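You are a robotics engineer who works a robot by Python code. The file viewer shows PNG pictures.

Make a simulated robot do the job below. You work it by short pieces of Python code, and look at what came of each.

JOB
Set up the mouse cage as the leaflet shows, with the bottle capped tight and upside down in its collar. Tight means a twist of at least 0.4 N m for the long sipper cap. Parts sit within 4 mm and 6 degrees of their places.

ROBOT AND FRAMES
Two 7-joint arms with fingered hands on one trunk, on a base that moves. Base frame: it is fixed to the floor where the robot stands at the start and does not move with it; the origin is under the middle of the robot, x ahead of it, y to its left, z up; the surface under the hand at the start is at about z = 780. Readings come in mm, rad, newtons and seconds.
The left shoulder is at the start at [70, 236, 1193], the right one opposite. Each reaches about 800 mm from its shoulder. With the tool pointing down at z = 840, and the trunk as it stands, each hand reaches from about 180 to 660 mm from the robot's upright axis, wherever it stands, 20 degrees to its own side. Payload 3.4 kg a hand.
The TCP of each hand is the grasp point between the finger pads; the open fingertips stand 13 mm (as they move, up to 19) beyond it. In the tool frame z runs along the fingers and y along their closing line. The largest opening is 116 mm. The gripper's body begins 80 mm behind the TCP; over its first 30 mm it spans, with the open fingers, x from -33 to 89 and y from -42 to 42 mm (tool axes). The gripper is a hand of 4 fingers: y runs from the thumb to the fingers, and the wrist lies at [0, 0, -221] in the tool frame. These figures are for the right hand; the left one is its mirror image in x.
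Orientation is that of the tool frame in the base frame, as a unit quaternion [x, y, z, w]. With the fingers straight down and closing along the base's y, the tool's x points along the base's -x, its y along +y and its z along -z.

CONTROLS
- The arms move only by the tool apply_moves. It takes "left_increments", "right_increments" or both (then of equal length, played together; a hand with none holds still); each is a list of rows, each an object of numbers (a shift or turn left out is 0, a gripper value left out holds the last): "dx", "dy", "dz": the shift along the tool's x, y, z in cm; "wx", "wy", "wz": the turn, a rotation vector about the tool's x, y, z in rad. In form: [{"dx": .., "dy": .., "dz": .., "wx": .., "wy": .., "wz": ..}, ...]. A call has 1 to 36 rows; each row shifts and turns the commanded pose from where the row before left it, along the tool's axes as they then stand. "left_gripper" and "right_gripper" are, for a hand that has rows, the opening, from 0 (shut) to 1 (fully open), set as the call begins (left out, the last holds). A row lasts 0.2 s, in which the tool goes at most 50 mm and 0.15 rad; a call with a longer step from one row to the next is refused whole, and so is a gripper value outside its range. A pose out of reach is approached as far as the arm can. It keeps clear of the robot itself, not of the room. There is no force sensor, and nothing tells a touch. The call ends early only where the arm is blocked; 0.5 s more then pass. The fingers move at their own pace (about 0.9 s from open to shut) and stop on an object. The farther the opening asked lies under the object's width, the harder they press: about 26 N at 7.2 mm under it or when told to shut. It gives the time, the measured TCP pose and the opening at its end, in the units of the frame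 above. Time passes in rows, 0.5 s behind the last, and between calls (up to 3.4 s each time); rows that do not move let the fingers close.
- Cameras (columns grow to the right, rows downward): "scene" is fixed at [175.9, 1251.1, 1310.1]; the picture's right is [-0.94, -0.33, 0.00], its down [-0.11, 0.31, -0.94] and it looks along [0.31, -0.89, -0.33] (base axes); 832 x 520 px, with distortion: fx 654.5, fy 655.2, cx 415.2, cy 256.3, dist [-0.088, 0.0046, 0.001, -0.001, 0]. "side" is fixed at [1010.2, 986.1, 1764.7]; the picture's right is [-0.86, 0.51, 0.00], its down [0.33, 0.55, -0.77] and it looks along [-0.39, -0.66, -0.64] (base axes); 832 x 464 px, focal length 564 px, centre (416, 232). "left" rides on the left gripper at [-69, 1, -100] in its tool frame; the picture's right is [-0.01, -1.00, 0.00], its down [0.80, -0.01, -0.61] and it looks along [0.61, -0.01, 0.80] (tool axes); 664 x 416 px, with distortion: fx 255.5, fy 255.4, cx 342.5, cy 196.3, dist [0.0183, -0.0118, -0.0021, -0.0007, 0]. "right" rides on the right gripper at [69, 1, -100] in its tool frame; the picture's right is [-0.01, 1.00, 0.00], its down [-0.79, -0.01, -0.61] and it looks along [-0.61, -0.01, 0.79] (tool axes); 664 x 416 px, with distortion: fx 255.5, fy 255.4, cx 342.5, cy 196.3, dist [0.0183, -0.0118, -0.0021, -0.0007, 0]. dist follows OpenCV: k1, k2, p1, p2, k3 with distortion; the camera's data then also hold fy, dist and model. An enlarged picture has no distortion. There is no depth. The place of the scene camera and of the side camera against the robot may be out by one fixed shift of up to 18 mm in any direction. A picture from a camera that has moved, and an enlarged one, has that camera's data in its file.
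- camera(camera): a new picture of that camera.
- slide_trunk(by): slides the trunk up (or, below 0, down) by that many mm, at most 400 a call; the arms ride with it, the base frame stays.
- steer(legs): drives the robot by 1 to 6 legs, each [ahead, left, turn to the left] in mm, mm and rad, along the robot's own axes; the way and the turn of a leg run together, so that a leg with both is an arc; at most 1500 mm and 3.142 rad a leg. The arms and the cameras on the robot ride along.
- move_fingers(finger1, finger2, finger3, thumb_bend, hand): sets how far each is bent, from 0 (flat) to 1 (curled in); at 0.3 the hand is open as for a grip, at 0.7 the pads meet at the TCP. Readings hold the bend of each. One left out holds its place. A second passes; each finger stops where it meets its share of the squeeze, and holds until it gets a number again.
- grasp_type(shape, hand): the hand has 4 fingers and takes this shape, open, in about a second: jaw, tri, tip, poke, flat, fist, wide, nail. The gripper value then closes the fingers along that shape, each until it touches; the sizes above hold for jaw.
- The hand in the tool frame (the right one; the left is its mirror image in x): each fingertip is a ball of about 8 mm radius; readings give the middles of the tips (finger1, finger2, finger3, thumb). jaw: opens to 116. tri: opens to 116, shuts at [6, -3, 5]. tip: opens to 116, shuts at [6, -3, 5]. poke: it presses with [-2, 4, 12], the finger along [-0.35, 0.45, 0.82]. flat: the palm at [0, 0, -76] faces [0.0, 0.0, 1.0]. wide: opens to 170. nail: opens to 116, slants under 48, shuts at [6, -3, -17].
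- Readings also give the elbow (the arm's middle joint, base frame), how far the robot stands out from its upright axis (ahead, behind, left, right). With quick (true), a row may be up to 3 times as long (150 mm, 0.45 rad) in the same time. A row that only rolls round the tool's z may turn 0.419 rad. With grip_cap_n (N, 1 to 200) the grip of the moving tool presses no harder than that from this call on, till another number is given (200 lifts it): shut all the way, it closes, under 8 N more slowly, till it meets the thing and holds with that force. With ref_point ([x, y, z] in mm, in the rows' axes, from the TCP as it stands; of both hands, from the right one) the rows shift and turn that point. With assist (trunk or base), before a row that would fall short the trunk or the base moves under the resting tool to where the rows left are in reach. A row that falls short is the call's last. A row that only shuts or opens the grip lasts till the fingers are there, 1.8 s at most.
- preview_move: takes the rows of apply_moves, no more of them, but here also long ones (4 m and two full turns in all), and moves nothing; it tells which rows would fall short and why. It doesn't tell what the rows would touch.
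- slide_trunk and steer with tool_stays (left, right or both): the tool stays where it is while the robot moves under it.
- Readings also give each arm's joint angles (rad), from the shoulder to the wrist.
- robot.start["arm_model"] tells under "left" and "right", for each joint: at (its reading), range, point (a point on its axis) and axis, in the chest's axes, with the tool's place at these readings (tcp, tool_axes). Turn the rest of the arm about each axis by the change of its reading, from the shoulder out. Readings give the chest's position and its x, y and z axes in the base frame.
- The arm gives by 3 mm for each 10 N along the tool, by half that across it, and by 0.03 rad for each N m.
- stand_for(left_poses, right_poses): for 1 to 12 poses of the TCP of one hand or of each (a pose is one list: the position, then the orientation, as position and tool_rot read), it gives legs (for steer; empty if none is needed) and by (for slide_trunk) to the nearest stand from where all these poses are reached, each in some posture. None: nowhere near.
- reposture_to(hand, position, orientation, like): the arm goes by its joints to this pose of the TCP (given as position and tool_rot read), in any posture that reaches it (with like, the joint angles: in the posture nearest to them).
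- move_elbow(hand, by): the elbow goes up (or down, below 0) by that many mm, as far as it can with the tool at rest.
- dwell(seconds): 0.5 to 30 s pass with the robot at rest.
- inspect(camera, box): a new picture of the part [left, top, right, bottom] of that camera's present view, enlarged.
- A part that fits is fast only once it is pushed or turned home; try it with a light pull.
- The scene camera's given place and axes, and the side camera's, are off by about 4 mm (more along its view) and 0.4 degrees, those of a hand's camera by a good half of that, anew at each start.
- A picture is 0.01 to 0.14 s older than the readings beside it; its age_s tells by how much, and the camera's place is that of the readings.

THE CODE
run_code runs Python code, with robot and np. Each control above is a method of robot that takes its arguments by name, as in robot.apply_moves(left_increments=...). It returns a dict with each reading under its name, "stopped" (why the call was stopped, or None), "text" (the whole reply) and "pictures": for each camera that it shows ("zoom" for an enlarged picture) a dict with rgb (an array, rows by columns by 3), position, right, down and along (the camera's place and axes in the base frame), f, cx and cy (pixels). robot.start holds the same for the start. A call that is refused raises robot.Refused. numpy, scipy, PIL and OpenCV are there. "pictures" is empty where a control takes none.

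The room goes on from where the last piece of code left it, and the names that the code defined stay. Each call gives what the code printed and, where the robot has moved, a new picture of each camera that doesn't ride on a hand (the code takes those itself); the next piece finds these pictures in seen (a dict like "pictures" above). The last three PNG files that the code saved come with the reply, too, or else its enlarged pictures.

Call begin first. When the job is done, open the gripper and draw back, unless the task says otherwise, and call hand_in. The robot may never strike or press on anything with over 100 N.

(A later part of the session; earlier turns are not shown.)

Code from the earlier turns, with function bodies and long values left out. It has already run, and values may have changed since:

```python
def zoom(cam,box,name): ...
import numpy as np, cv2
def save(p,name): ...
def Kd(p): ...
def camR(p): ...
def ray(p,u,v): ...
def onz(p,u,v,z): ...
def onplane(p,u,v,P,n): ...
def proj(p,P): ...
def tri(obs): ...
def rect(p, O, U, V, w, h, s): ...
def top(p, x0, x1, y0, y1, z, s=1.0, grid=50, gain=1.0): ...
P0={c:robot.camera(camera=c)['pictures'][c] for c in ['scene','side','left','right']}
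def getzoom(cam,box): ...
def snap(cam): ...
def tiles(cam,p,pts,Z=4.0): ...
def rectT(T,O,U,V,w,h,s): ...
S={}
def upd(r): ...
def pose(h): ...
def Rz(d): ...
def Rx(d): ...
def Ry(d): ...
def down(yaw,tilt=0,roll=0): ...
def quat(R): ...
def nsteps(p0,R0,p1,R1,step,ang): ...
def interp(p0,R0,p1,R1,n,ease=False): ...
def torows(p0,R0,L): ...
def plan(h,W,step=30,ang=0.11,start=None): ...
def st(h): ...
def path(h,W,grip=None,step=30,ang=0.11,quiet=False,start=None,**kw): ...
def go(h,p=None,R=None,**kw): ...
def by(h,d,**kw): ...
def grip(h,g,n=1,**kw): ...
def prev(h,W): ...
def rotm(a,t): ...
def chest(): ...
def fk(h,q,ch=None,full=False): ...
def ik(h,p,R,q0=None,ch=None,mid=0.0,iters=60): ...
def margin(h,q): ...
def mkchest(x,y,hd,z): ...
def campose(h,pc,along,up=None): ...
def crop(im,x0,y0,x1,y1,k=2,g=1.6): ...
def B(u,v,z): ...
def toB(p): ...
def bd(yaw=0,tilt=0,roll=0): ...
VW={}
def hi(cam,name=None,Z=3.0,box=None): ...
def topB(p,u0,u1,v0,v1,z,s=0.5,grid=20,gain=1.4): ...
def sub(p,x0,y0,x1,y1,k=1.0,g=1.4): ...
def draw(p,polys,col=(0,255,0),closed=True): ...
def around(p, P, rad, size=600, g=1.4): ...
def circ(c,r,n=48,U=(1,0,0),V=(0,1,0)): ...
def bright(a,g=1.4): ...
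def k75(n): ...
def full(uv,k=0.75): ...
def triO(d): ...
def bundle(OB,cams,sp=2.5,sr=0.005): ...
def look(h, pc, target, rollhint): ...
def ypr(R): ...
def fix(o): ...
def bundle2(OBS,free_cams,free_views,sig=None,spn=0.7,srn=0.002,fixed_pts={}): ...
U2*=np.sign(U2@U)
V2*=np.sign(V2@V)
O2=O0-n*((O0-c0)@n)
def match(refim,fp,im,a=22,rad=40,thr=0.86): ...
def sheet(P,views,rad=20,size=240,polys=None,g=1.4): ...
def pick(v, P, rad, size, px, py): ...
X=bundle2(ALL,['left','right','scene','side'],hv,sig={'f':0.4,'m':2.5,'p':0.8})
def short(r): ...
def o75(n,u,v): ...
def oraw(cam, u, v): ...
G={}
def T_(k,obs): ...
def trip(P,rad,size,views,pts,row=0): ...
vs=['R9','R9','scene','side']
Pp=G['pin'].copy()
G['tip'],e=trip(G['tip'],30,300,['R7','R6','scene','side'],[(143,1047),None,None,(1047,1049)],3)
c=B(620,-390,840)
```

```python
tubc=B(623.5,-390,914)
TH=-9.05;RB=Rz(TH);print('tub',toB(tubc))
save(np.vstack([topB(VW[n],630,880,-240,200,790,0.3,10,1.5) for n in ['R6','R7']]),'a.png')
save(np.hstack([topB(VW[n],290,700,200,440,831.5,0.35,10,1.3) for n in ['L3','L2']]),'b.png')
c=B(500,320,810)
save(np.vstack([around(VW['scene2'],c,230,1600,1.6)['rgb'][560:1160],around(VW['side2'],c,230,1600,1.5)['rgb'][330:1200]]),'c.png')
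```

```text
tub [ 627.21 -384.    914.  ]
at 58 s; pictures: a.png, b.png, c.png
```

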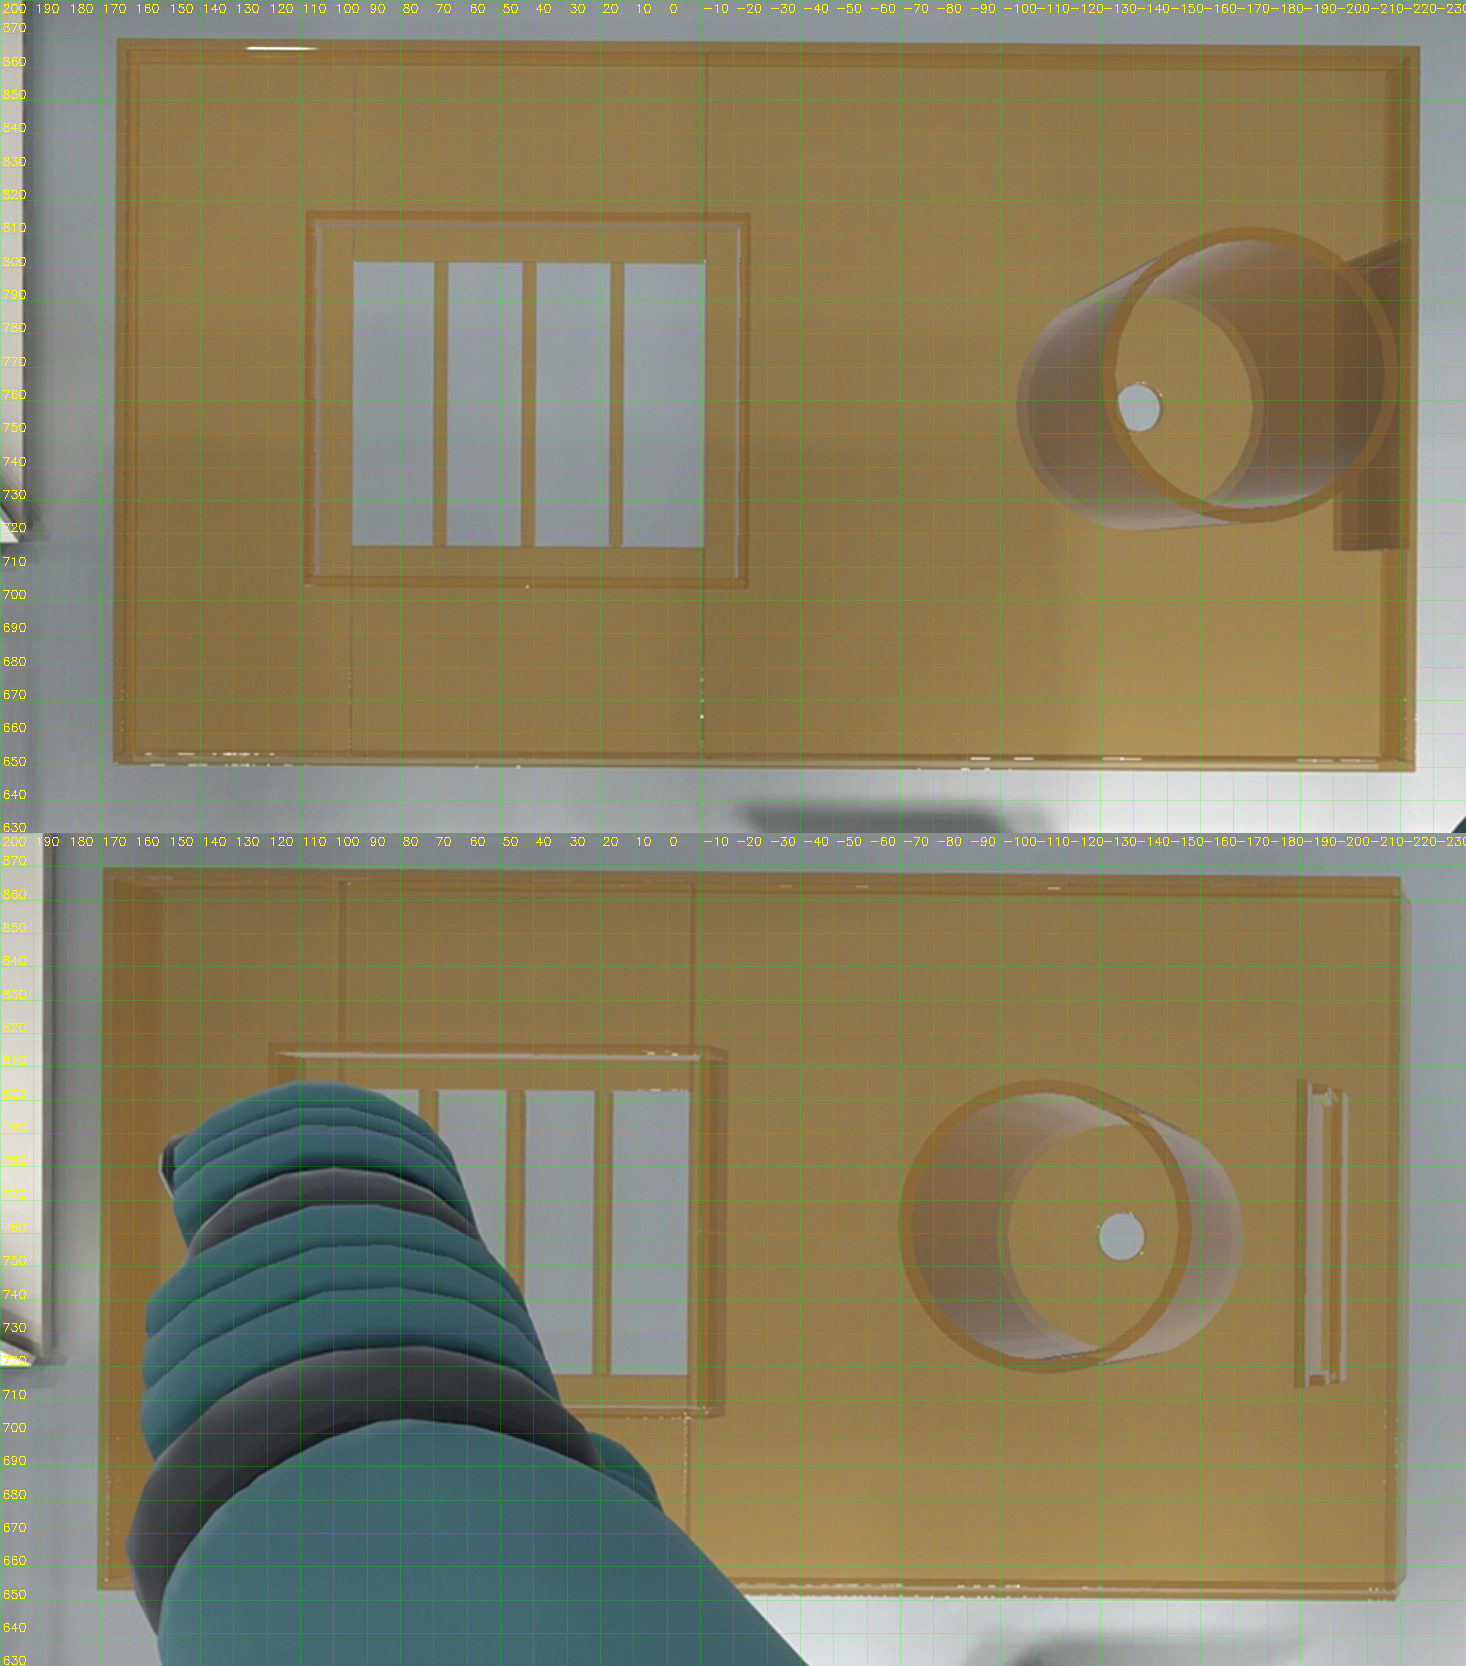

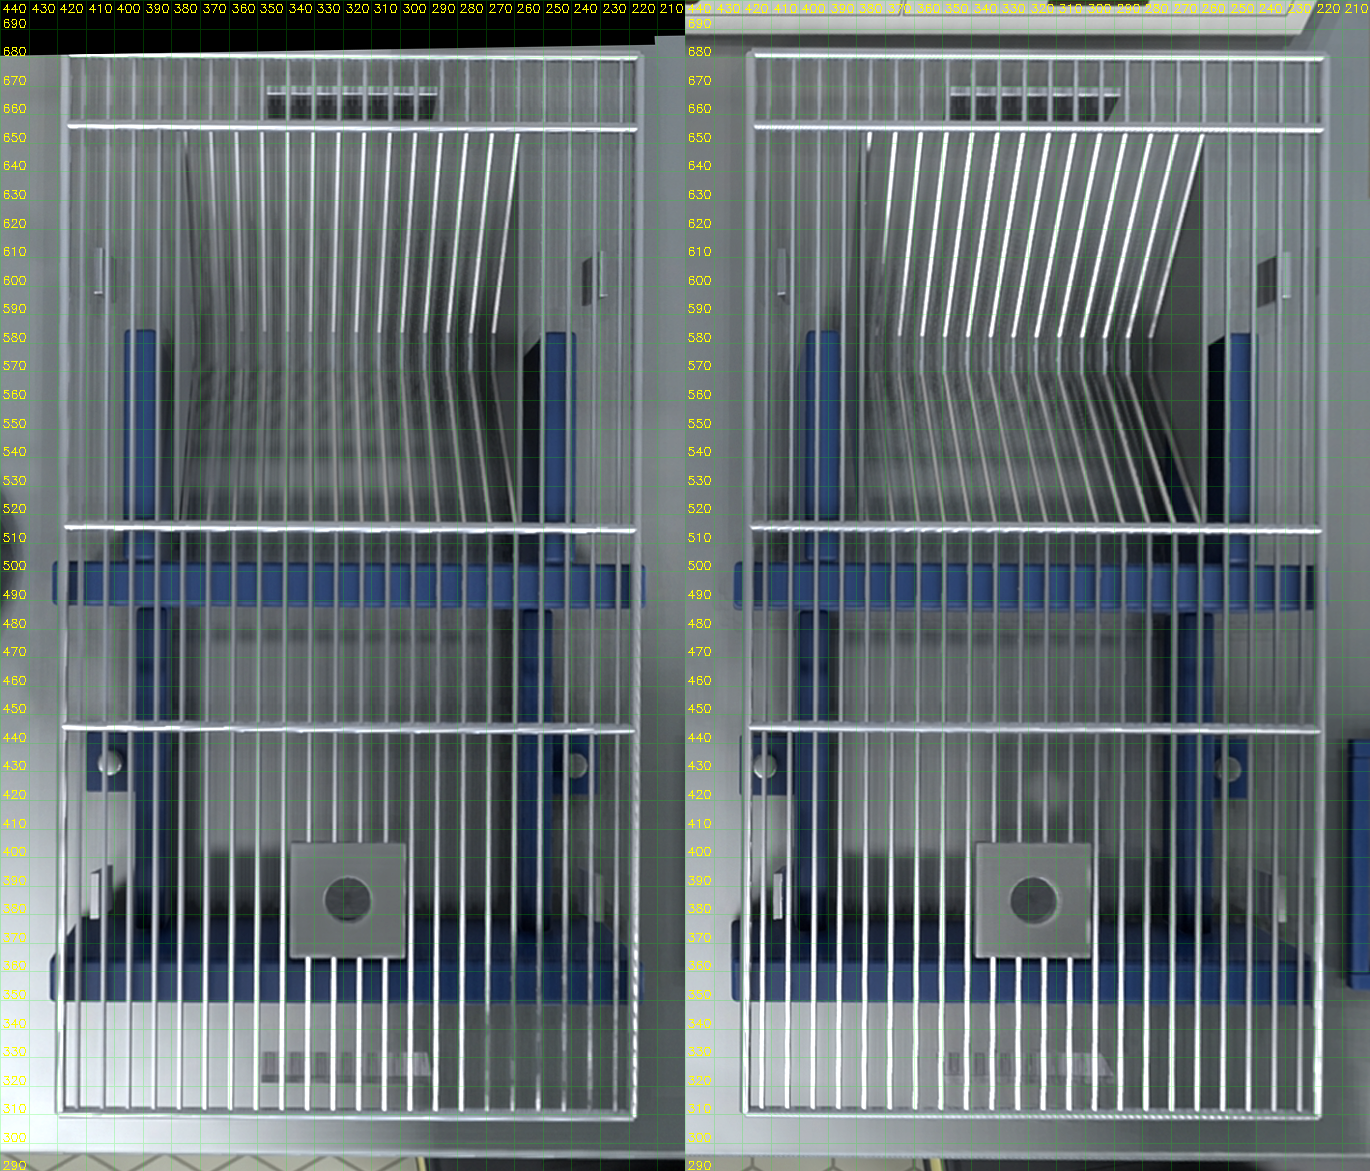

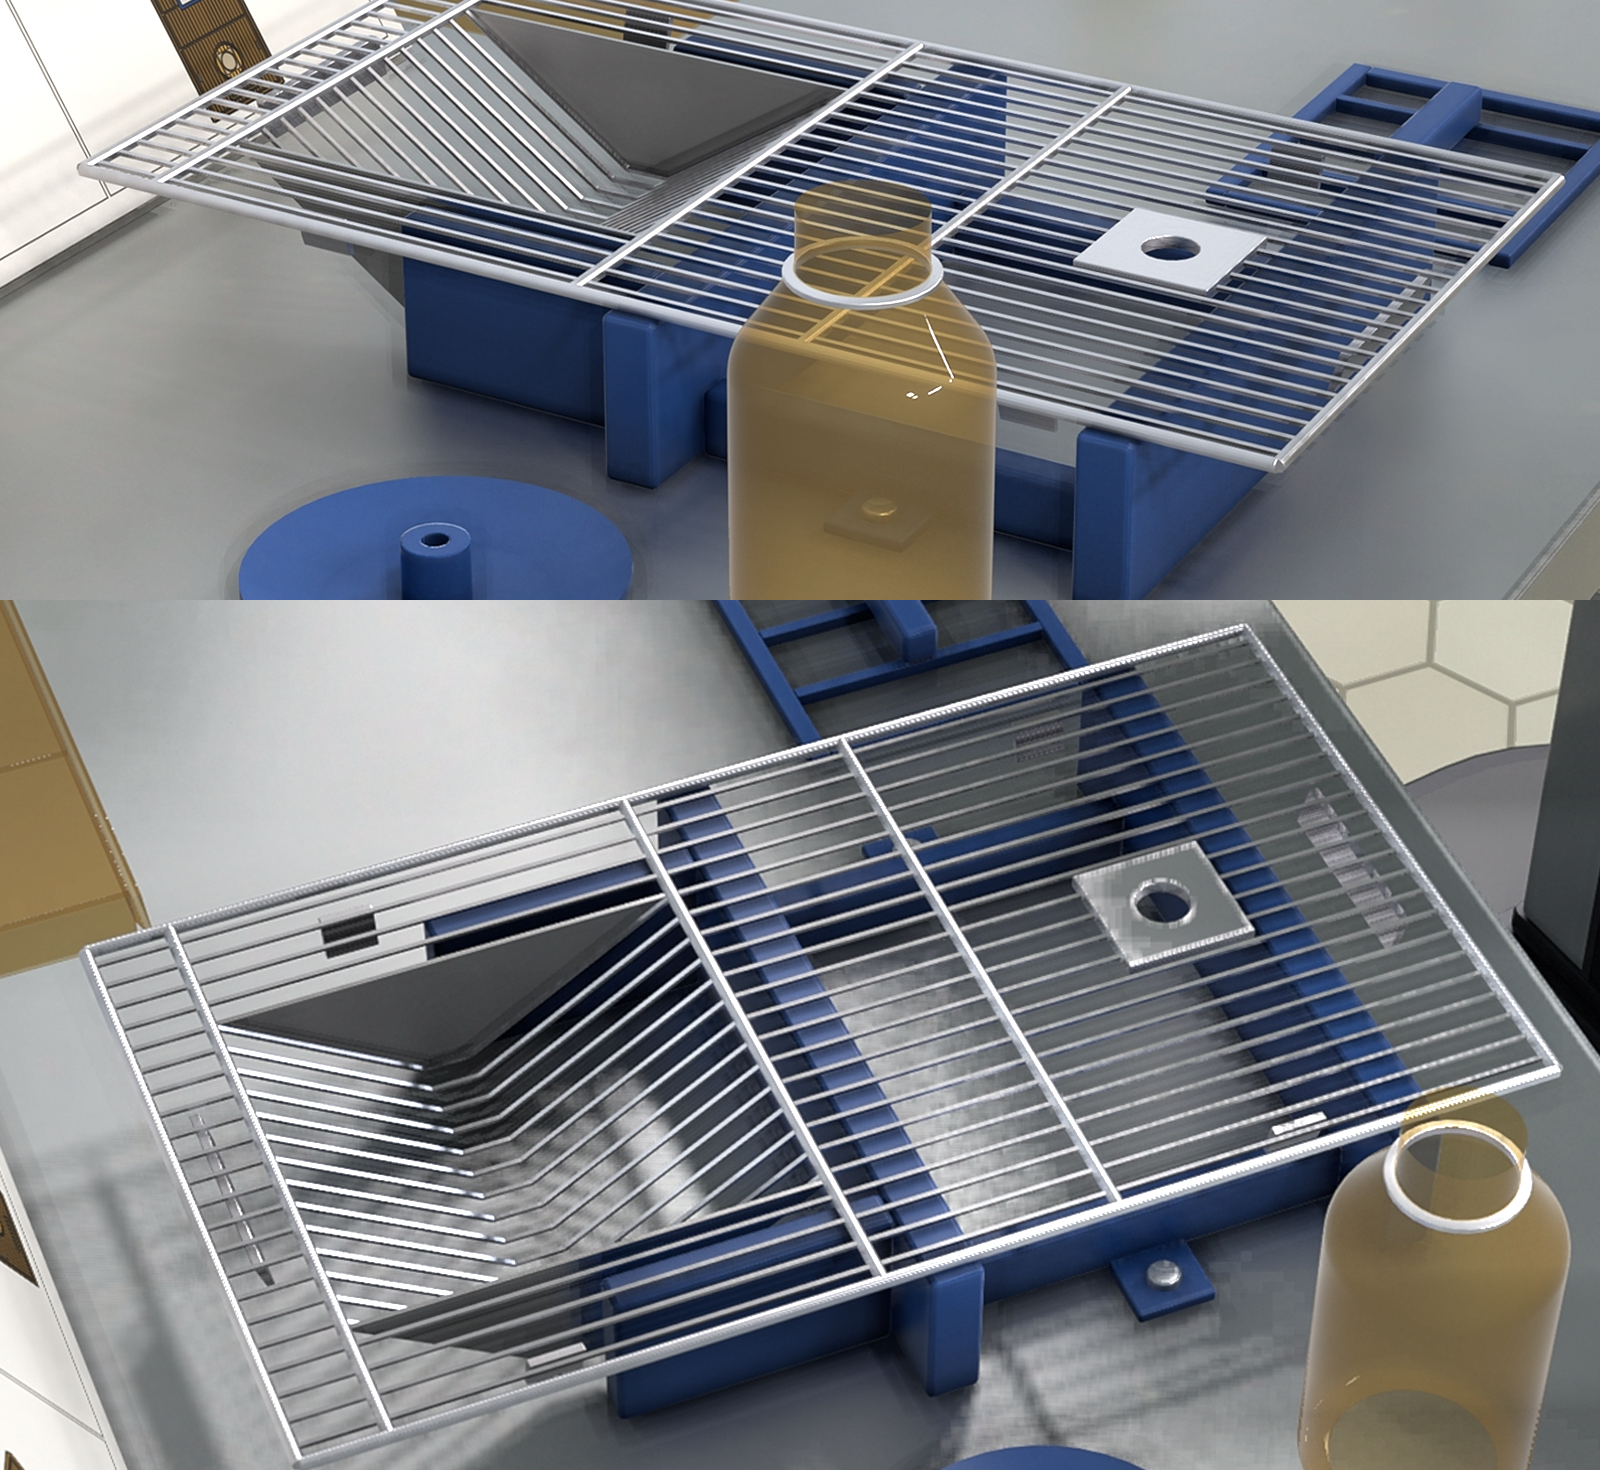

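```python
print(toB(X['pwheel']))
w=toB(X['pwheel'])
save(np.hstack([topB(VW[n],w[0]-60,w[0]+60,w[1]-60,w[1]+60,z,0.25,10,1.5) for n,z in [('L3',786),('L1',786),('side2',786)]]),'a.png')
# leaflet on the refined plane
def leaf(vn,x0,y0,x1,y1,s=0.06,g=1.2): return bright(rect(VW[vn],O2+U2*x0+V2*y0,U2,V2,int((x1-x0)/s),int((y1-y0)/s),s),g)
A=leaf('R5',310,222,372,308,0.07,1.6);Bq=leaf('L4',310,222,372,308,0.07,1.8)
save(np.hstack([A,Bq]),'b.png')
save(leaf('L4',215,48,325,128,0.08,1.0),'c.png')
```

```text
[504.65 503.33 798.81]
at 58 s; pictures: a.png, b.png, c.png
```

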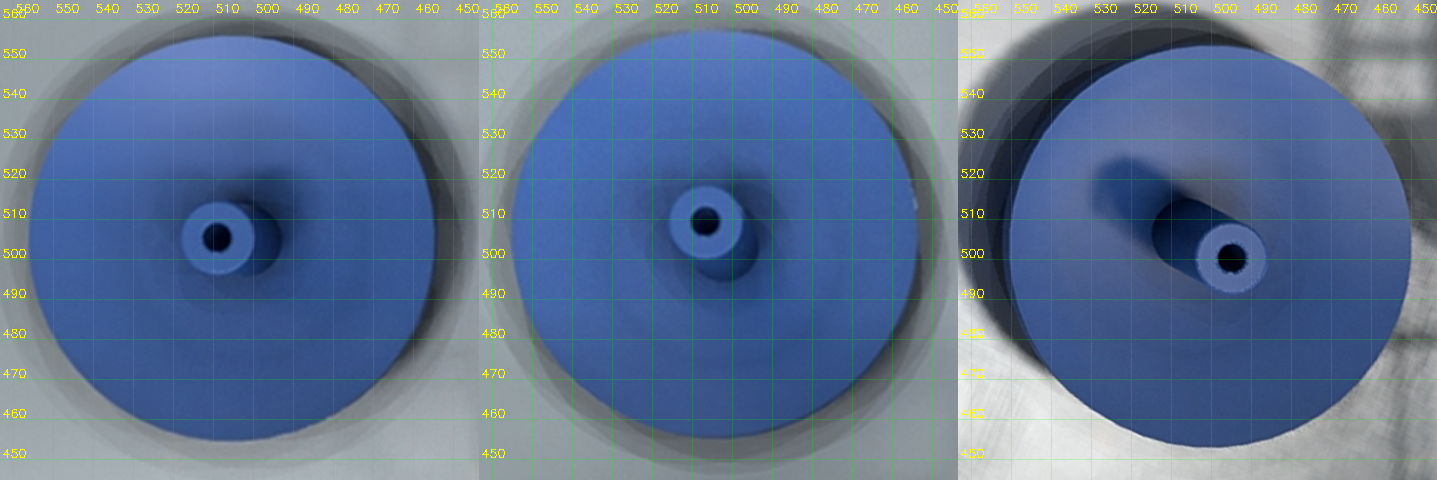

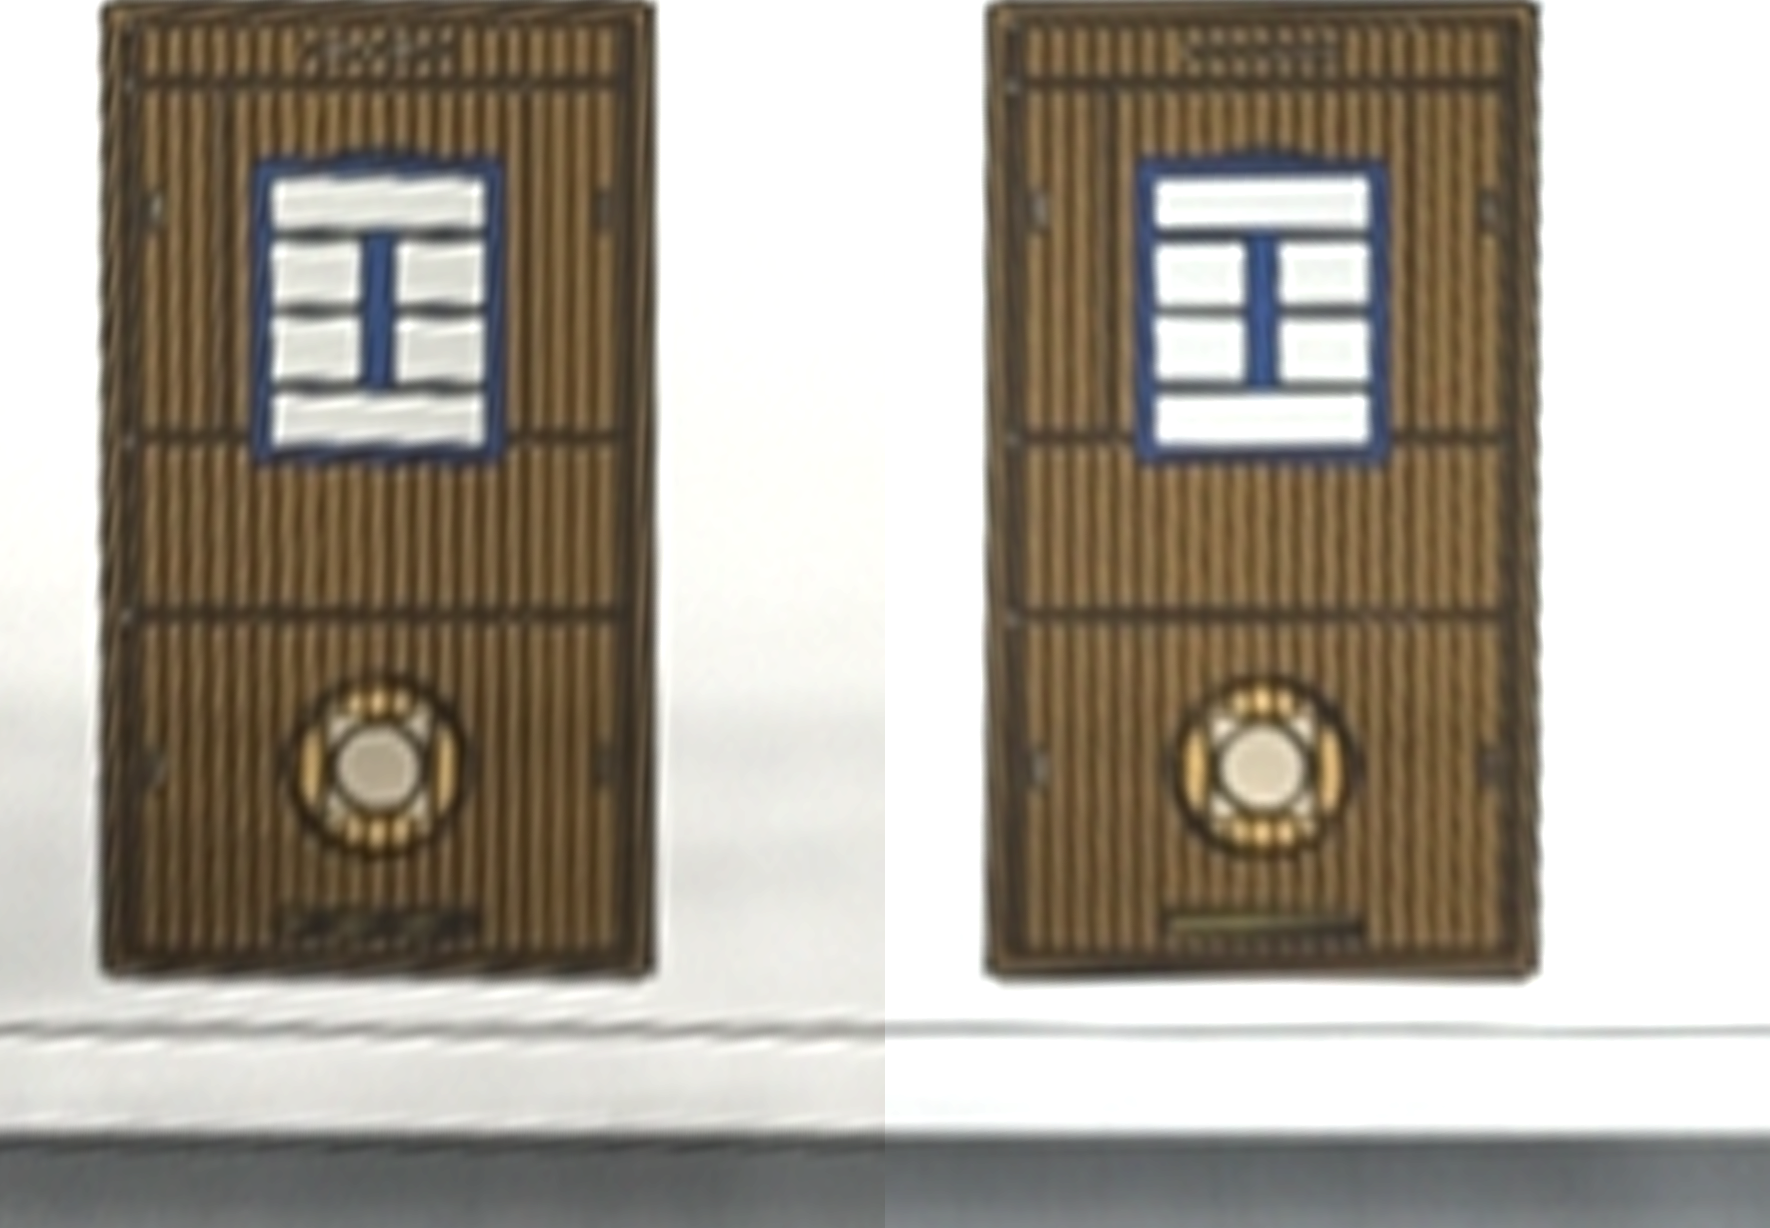

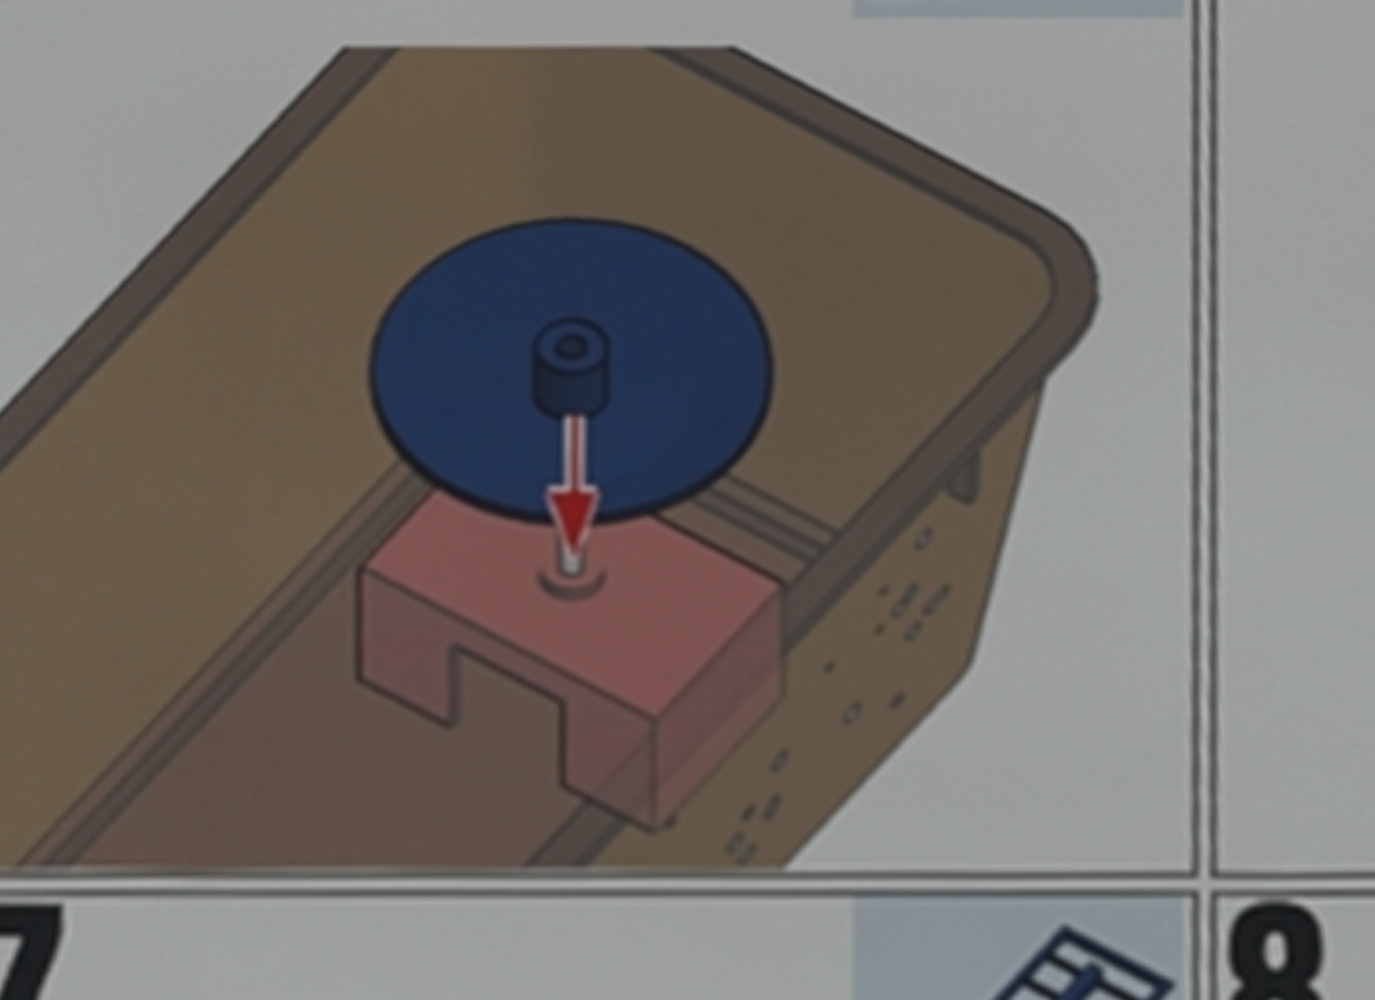

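```python
zoom('scene',[440,240,832,520],'a.png')
def oB(n,u,v,z): return toB(onz(VW[n],*full((u,v)),z))
print('edge',oB('R9',100,605,778.5),oB('R9',1100,607,778.5),oB('L3',1400,667,778.5),'right end',oB('R9',1165,400,778.5),oB('R7',1149,200,778.5),'back',oB('R7',800,135,778.5))
for q in [(583,473),(596,443)]:
    o,uu,vv=oraw('scene',*q);print('leg foot',toB(onz(o,uu,vv,0)))
print({k:S[k] for k in ['stands out','robot x, y, heading','chest position','trunk travel left (down, up)']})
path('right',[(B(300,-250,1000),bd(170,5))])
v=hi('right','R10'); save(sub(v,0,0,1992,1060,0.75),'b.png')
```

```text
edge [266.1  195.25 778.5 ] [ 261.7  -475.01  778.5 ] [ 264.56 -144.41  778.5 ] right end [ 400.96 -498.88  778.5 ] [ 889.89 -504.17  778.5 ] back [ 932.89 -270.68  778.5 ]
leg foot [ 317.62 -451.49    0.  ]
leg foot [ 321.48 -628.16    0.  ]
{'stands out': [519.0, 263.0, 561.0, 577.0], 'robot x, y, heading': [5.2, -1.3, -0.002], 'chest position': [1.9, 0.5, 1271.3], 'trunk travel left (down, up)': [-780.0, 160.0]}
  >> right hand out of reach, approached as far as the arm can: row 1 (row 1: joint 4 at its end (1 is at the shoulder); short by 6.0 mm and 0.017 rad)
err [115.46 -25.52  10.4 ] [ -4.41 -17.03   9.03] right p [ 372.4 -319.6 1010.4] ypr [170.06  22.58   0.  ] gap 167.4 q [ 1.66  1.68 -1.9   2.51 -2.13  1.24 -0.47] bend [0.0, 0.0, 0.0, 0.03] chestz 1271.3
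at 59 s; pictures: scene, side, a.png, b.png
```

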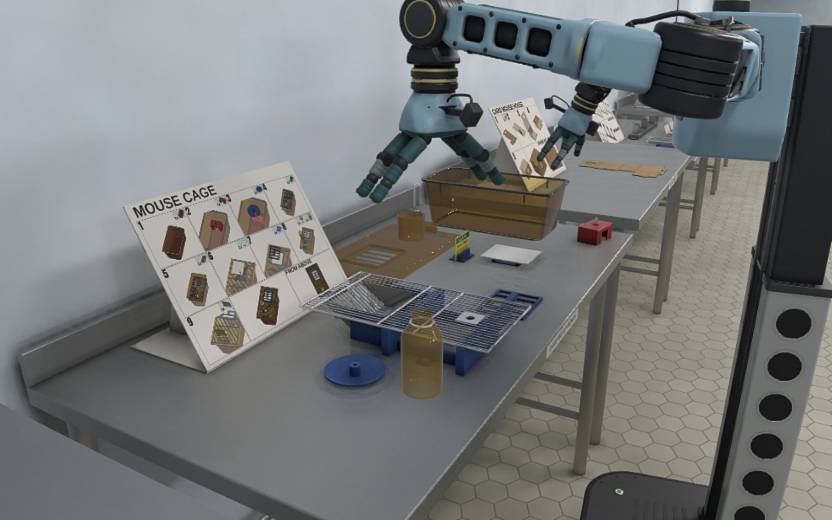

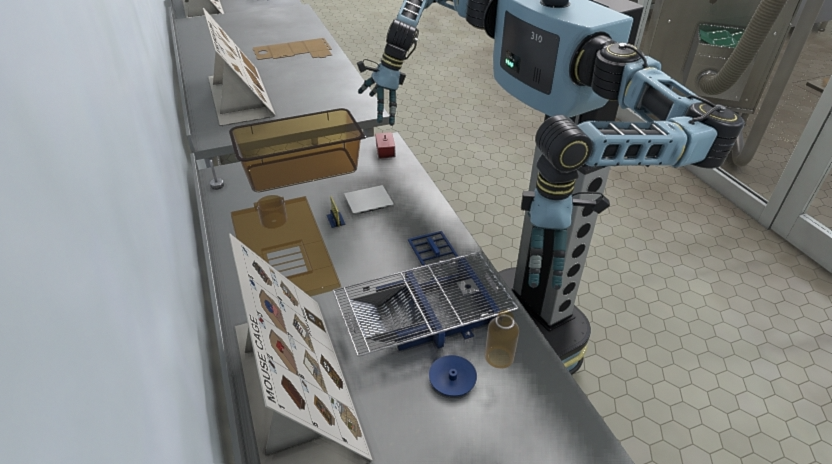

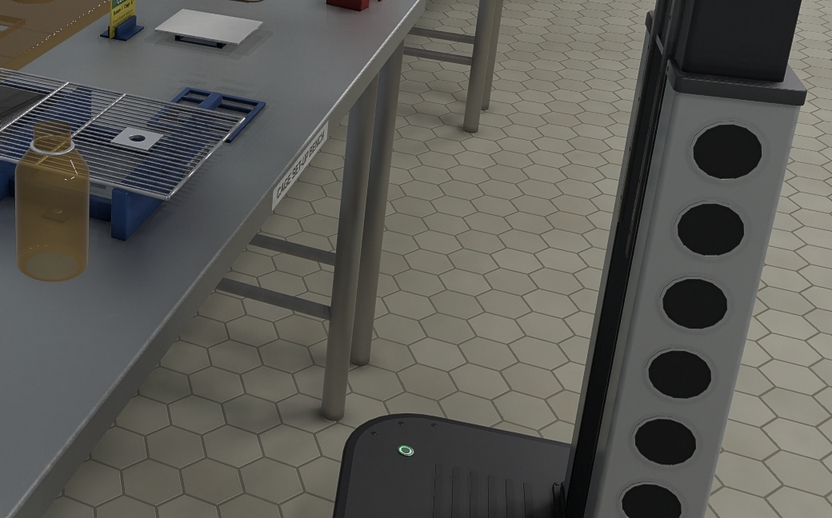

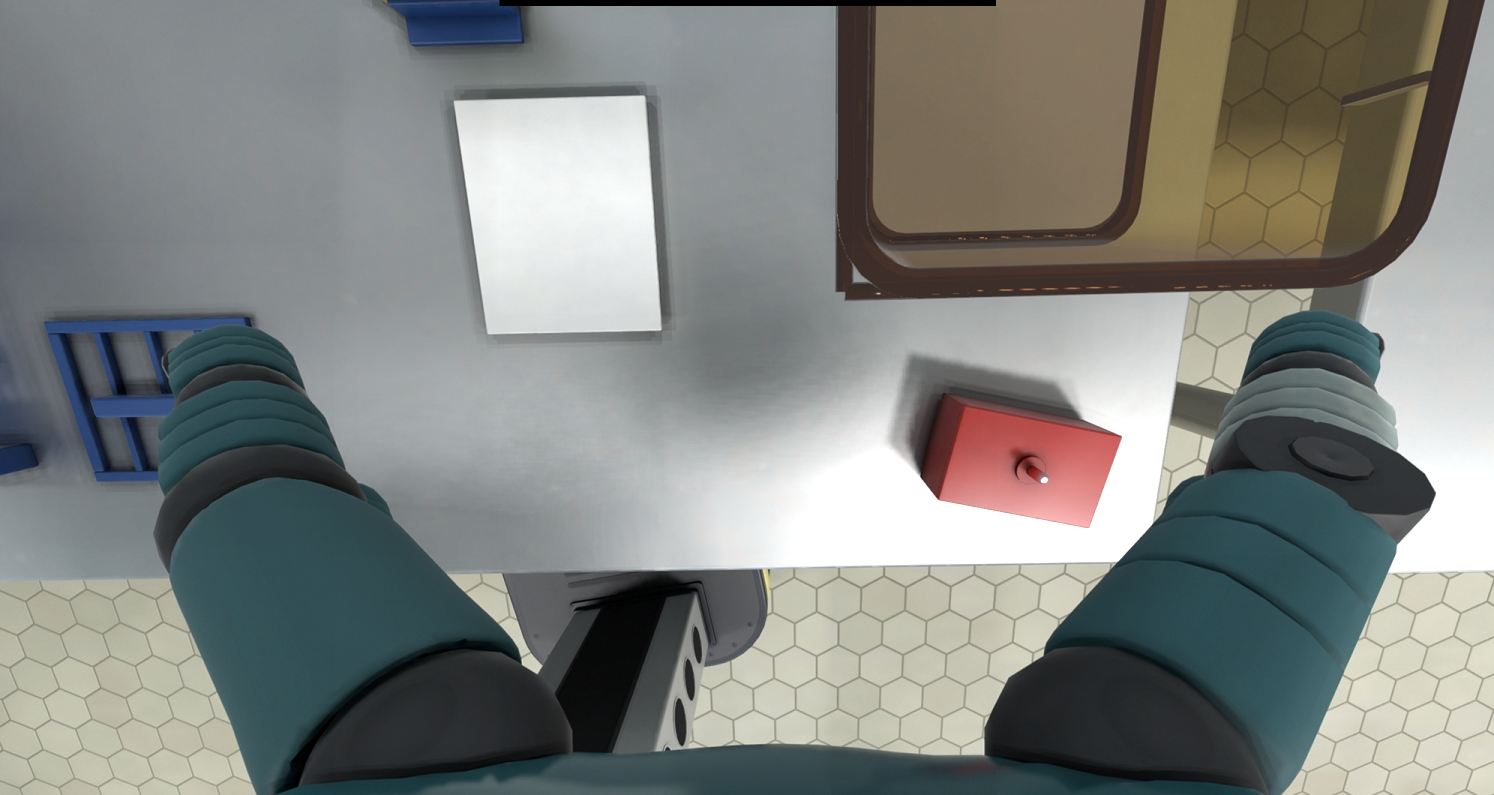

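```python
for z in (150,200,250,300):
    print(z,[np.round(onz(*oraw('scene',*q),z)[:2]) for q in [(581,515),(586,485),(610,472),(700,485)]],[np.round(onz(VW['R9'],*full(q),z)[:2]) for q in [(497,608),(758,612),(750,660),(715,692)]])
def bchest(u,v,hd,z): return B(u,v,z),Rz(TH+hd)
def test(h,ch,poses,q0=None):
    q=q0
    for p,R in poses:
        best=None
        for qq in ([q] if q is not None else [])+[[1.4,0.8,-1.5,1.4,-1.7,1.5,x] for x in(-2,0,2)]:
            r_=ik(h,p,R,qq,ch,mid=0.05)
            if best is None or r_[1]+3*r_[2]<best[1]+3*best[2]-0.5: best=r_
            if best[1]<0.5:break
        q=best[0];print(h,toB(p),q,'err %.1f %.1f'%best[1:],'margin %.2f'%margin(h,q))
    return q
ch=bchest(130,-140,0,1130)
test('right',ch,[(B(343,-396,810),bd(-13)),(B(343,-396,970),bd(-13)),(B(712,-384,970),bd(0)),(B(712,-384,811),bd(0))])
test('right',ch,[(B(343,-396,810),bd(167)),(B(343,-396,970),bd(167)),(B(712,-384,970),bd(180)),(B(712,-384,811),bd(180))])
```

```text
150 [array([ 220., -121.]), array([ 221., -245.]), array([ 163., -322.]), array([ -78., -339.])] [array([-34., 268.]), array([-121., -211.]), array([-217., -180.]), array([-274., -101.])]
200 [array([218., -62.]), array([ 219., -180.]), array([ 163., -254.]), array([ -67., -270.])] [array([-12., 238.]), array([ -94., -217.]), array([-185., -187.]), array([-239., -113.])]
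250 [array([216.,  -2.]), array([ 216., -115.]), array([ 163., -185.]), array([ -57., -201.])] [array([ 11., 208.]), array([ -67., -223.]), array([-154., -194.]), array([-205., -124.])]
300 [array([214.,  58.]), array([214., -50.]), array([ 164., -117.]), array([ -46., -131.])] [array([ 33., 177.]), array([ -40., -229.]), array([-122., -202.]), array([-170., -135.])]
right [ 343. -396.  810.] [ 1.51  1.47 -2.06  2.49 -1.93  1.29  2.87] err 43.2 5.5 margin 0.02
right [ 343. -396.  970.] [ 2.53  1.48 -2.21  2.49 -1.15  1.75  2.82] err 55.0 7.0 margin 0.02
right [ 712. -384.  970.] [ 1.87  0.58 -1.91  1.12 -1.27  1.53  2.06] err 0.0 0.0 margin 0.48
right [ 712. -384.  811.] [ 1.51  0.57 -1.81  1.08 -1.49  1.31  2.07] err 0.0 0.0 margin 0.70
right [ 343. -396.  810.] [ 1.58  1.47 -2.13  2.49 -1.93  1.28 -0.27] err 43.2 5.5 margin 0.02
right [ 343. -396.  970.] [ 2.54  1.48 -2.22  2.49 -1.15  1.75 -0.32] err 55.0 7.0 margin 0.02
right [ 712. -384.  970.] [ 1.86  0.58 -1.9   1.12 -1.28  1.54 -1.08] err 0.0 0.0 margin 0.47
right [ 712. -384.  811.] [ 1.5   0.57 -1.79  1.08 -1.5   1.32 -1.07] err 0.0 0.0 margin 0.69
at 59 s; pictures: none, as the robot has not moved
```

```python
hc=np.mean([G[k] for k in['hFL','hNL','hNR','hFR']],0);print(hc,G['pin'],toB(hc))
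hc[:2]=(hc[:2]+G['pin'][:2])/2
Rh=down(-21.75)
r=upd(robot.grasp_type(shape='jaw',hand='right'))
W=[([390,-380,1020],down(130,5)),([340,-430,1000],down(50)),([hc[0],hc[1],930],Rh)]
prev('right',W+[([hc[0],hc[1],810],Rh)])
```

```text
[ 276.26 -445.56  820.62] [ 276.27 -445.28  840.18] [ 342.91 -396.56  820.62]
every row is in reach
right fingertips at the last pose, as now bent (base frame): [[285.0, -375.0, 805.0], [320.0, -389.0, 805.0], [271.0, -514.0, 805.0], [235.0, -500.0, 805.0]]
at 59 s; pictures: scene, side
```

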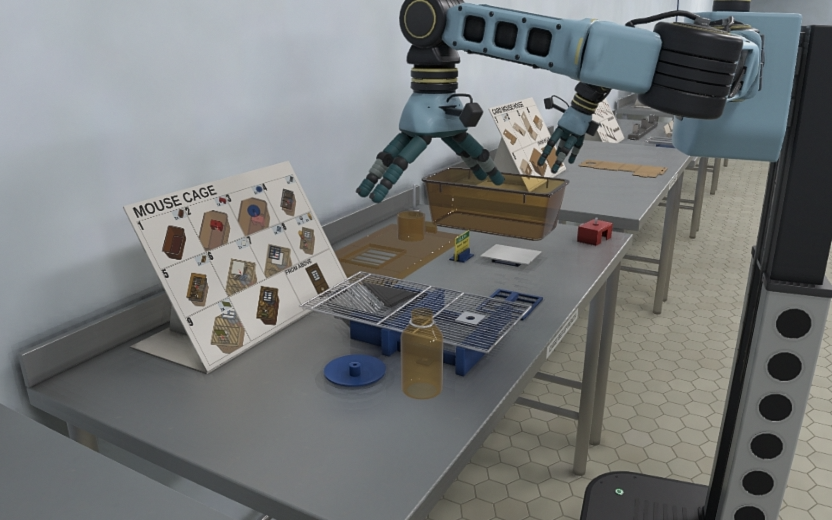

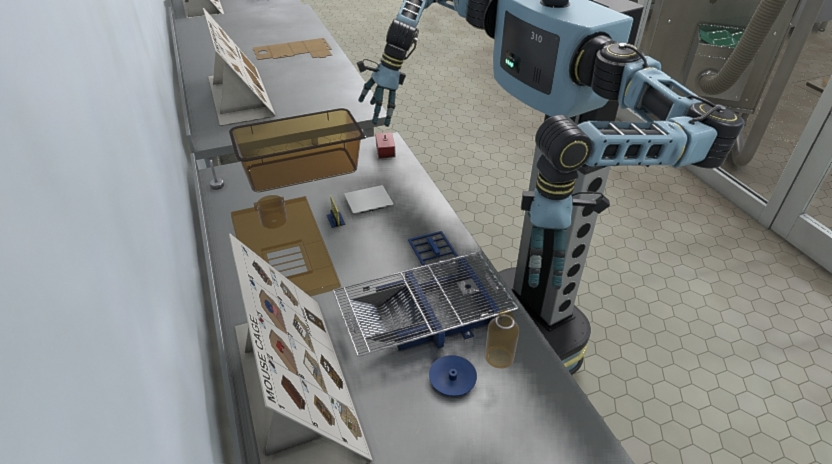

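```python
path('right',W,step=30)
go('right',[hc[0],hc[1],860],Rh,step=20)
v=hi('right','R11',Z=2)
Hs=[G[k] for k in['hFL','hNL','hNR','hFR']]
save(draw(sub(v,0,0,1328,700,1.0,1.2),[Hs,[G['pin']]]),'a.png')
```

```text
err [ 2.53  1.12 -1.  ] [0.16 0.2  0.43] right p [ 278.8 -444.3  929. ] ypr [-21.32   0.25   0.07] gap 115.9 q [ 1.62  1.94 -2.03  2.18 -1.83  1.25  2.23] bend [0.3, 0.3, 0.3, 0.3] chestz 1272.3
err [-1.47 -1.18  0.9 ] [-0.11  0.02 -0.15] right p [ 274.8 -446.6  860.9] ypr [-21.9   -0.02  -0.11] gap 115.9 q [ 1.51  1.79 -2.18  2.06 -1.91  0.99  2.31] bend [0.3, 0.3, 0.3, 0.3] chestz 1271.7
at 68 s; pictures: scene, side, a.png
```

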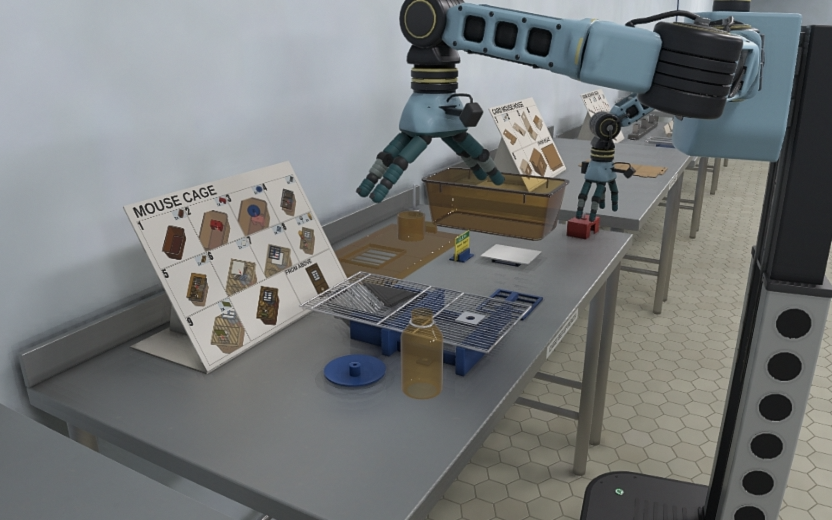

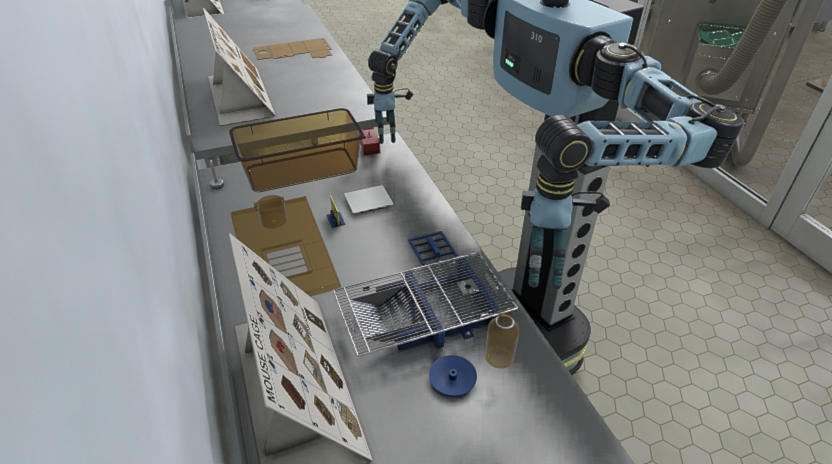

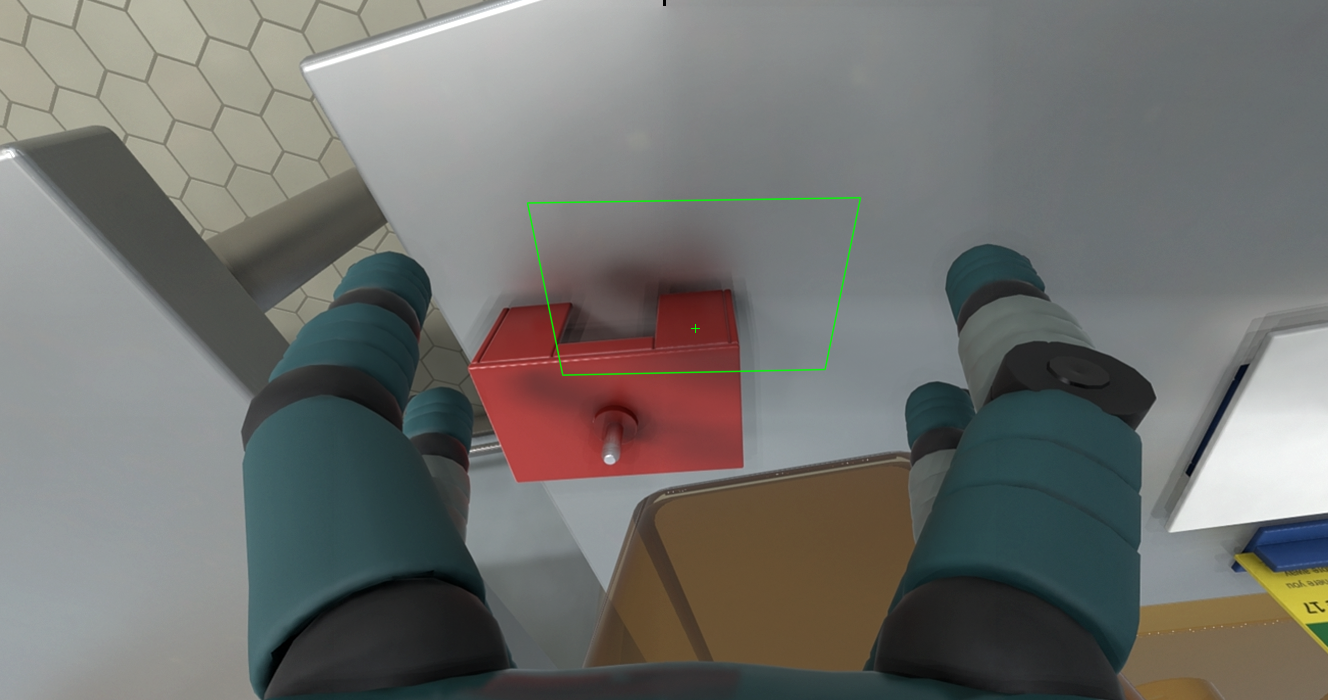

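```python
by('right',[0,0,50],step=20)
def diffpic(cam,ref):
    a=snap(cam)['rgb'].astype(float);b=ref['rgb'].astype(float)
    a=cv2.GaussianBlur(a,(0,0),0.8);b=cv2.GaussianBlur(b,(0,0),0.8);a*=np.median(b)/np.median(a)
    return np.clip(np.abs(a-b)*5,0,255).astype(np.uint8)
save(np.vstack([diffpic('scene',P0['scene']),diffpic('side',P0['side'])]),'a.png')
v=hi('right','R12',Z=3)
hi('scene','sc',Z=6,box=[520,180,660,270]);hi('side','sd',Z=6,box=[310,100,450,180])
Pp=B(395,-410,825)
save(sheet(Pp,['R12','sc','sd'],70,500),'b.png')
print(r['text'][-600:])
```

```text
err [ 0.6 -0.5 -1.2] [-0.02 -0.11  0.  ] right p [ 275.4 -447.1  909.7] ypr [-21.9   -0.13  -0.09] gap 115.9 q [ 1.53  1.91 -2.02  2.16 -1.85  1.15  2.26] bend [0.3, 0.3, 0.3, 0.3] chestz 1271.7
ion: [372.4, -319.7, 1010.6]
right_tool_rot: [0.977, -0.085, 0.195, 0.017]
right_finger_gap: 115.5
right_shape: jaw
right_bend: [0.29, 0.29, 0.29, 0.3]
right_fingertips: [[19.5, 66.8, 3.7], [-19.2, 66.7, 4.3], [-19.0, -67.1, 4.4], [18.9, -66.8, 3.5]]
right_joint angles: [1.658, 1.682, -1.904, 2.512, -2.129, 1.239, -0.468]
right_elbow: [65.6, -508.5, 1260.2]
trunk travel left (down, up): [-778.0, 162.0]
robot x, y, heading: [5.2, -1.3, -0.002]
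stands out: [519.0, 263.0, 561.0, 577.0]
chest position: [1.9, 0.4, 1271.3]
chest axes: [[1.0, 0.0, -0.0016], [0.0, 1.0, -0.0003], [0.0016, 0.0003, 1.0]]
at 69 s; pictures: scene, side, a.png, b.png
```

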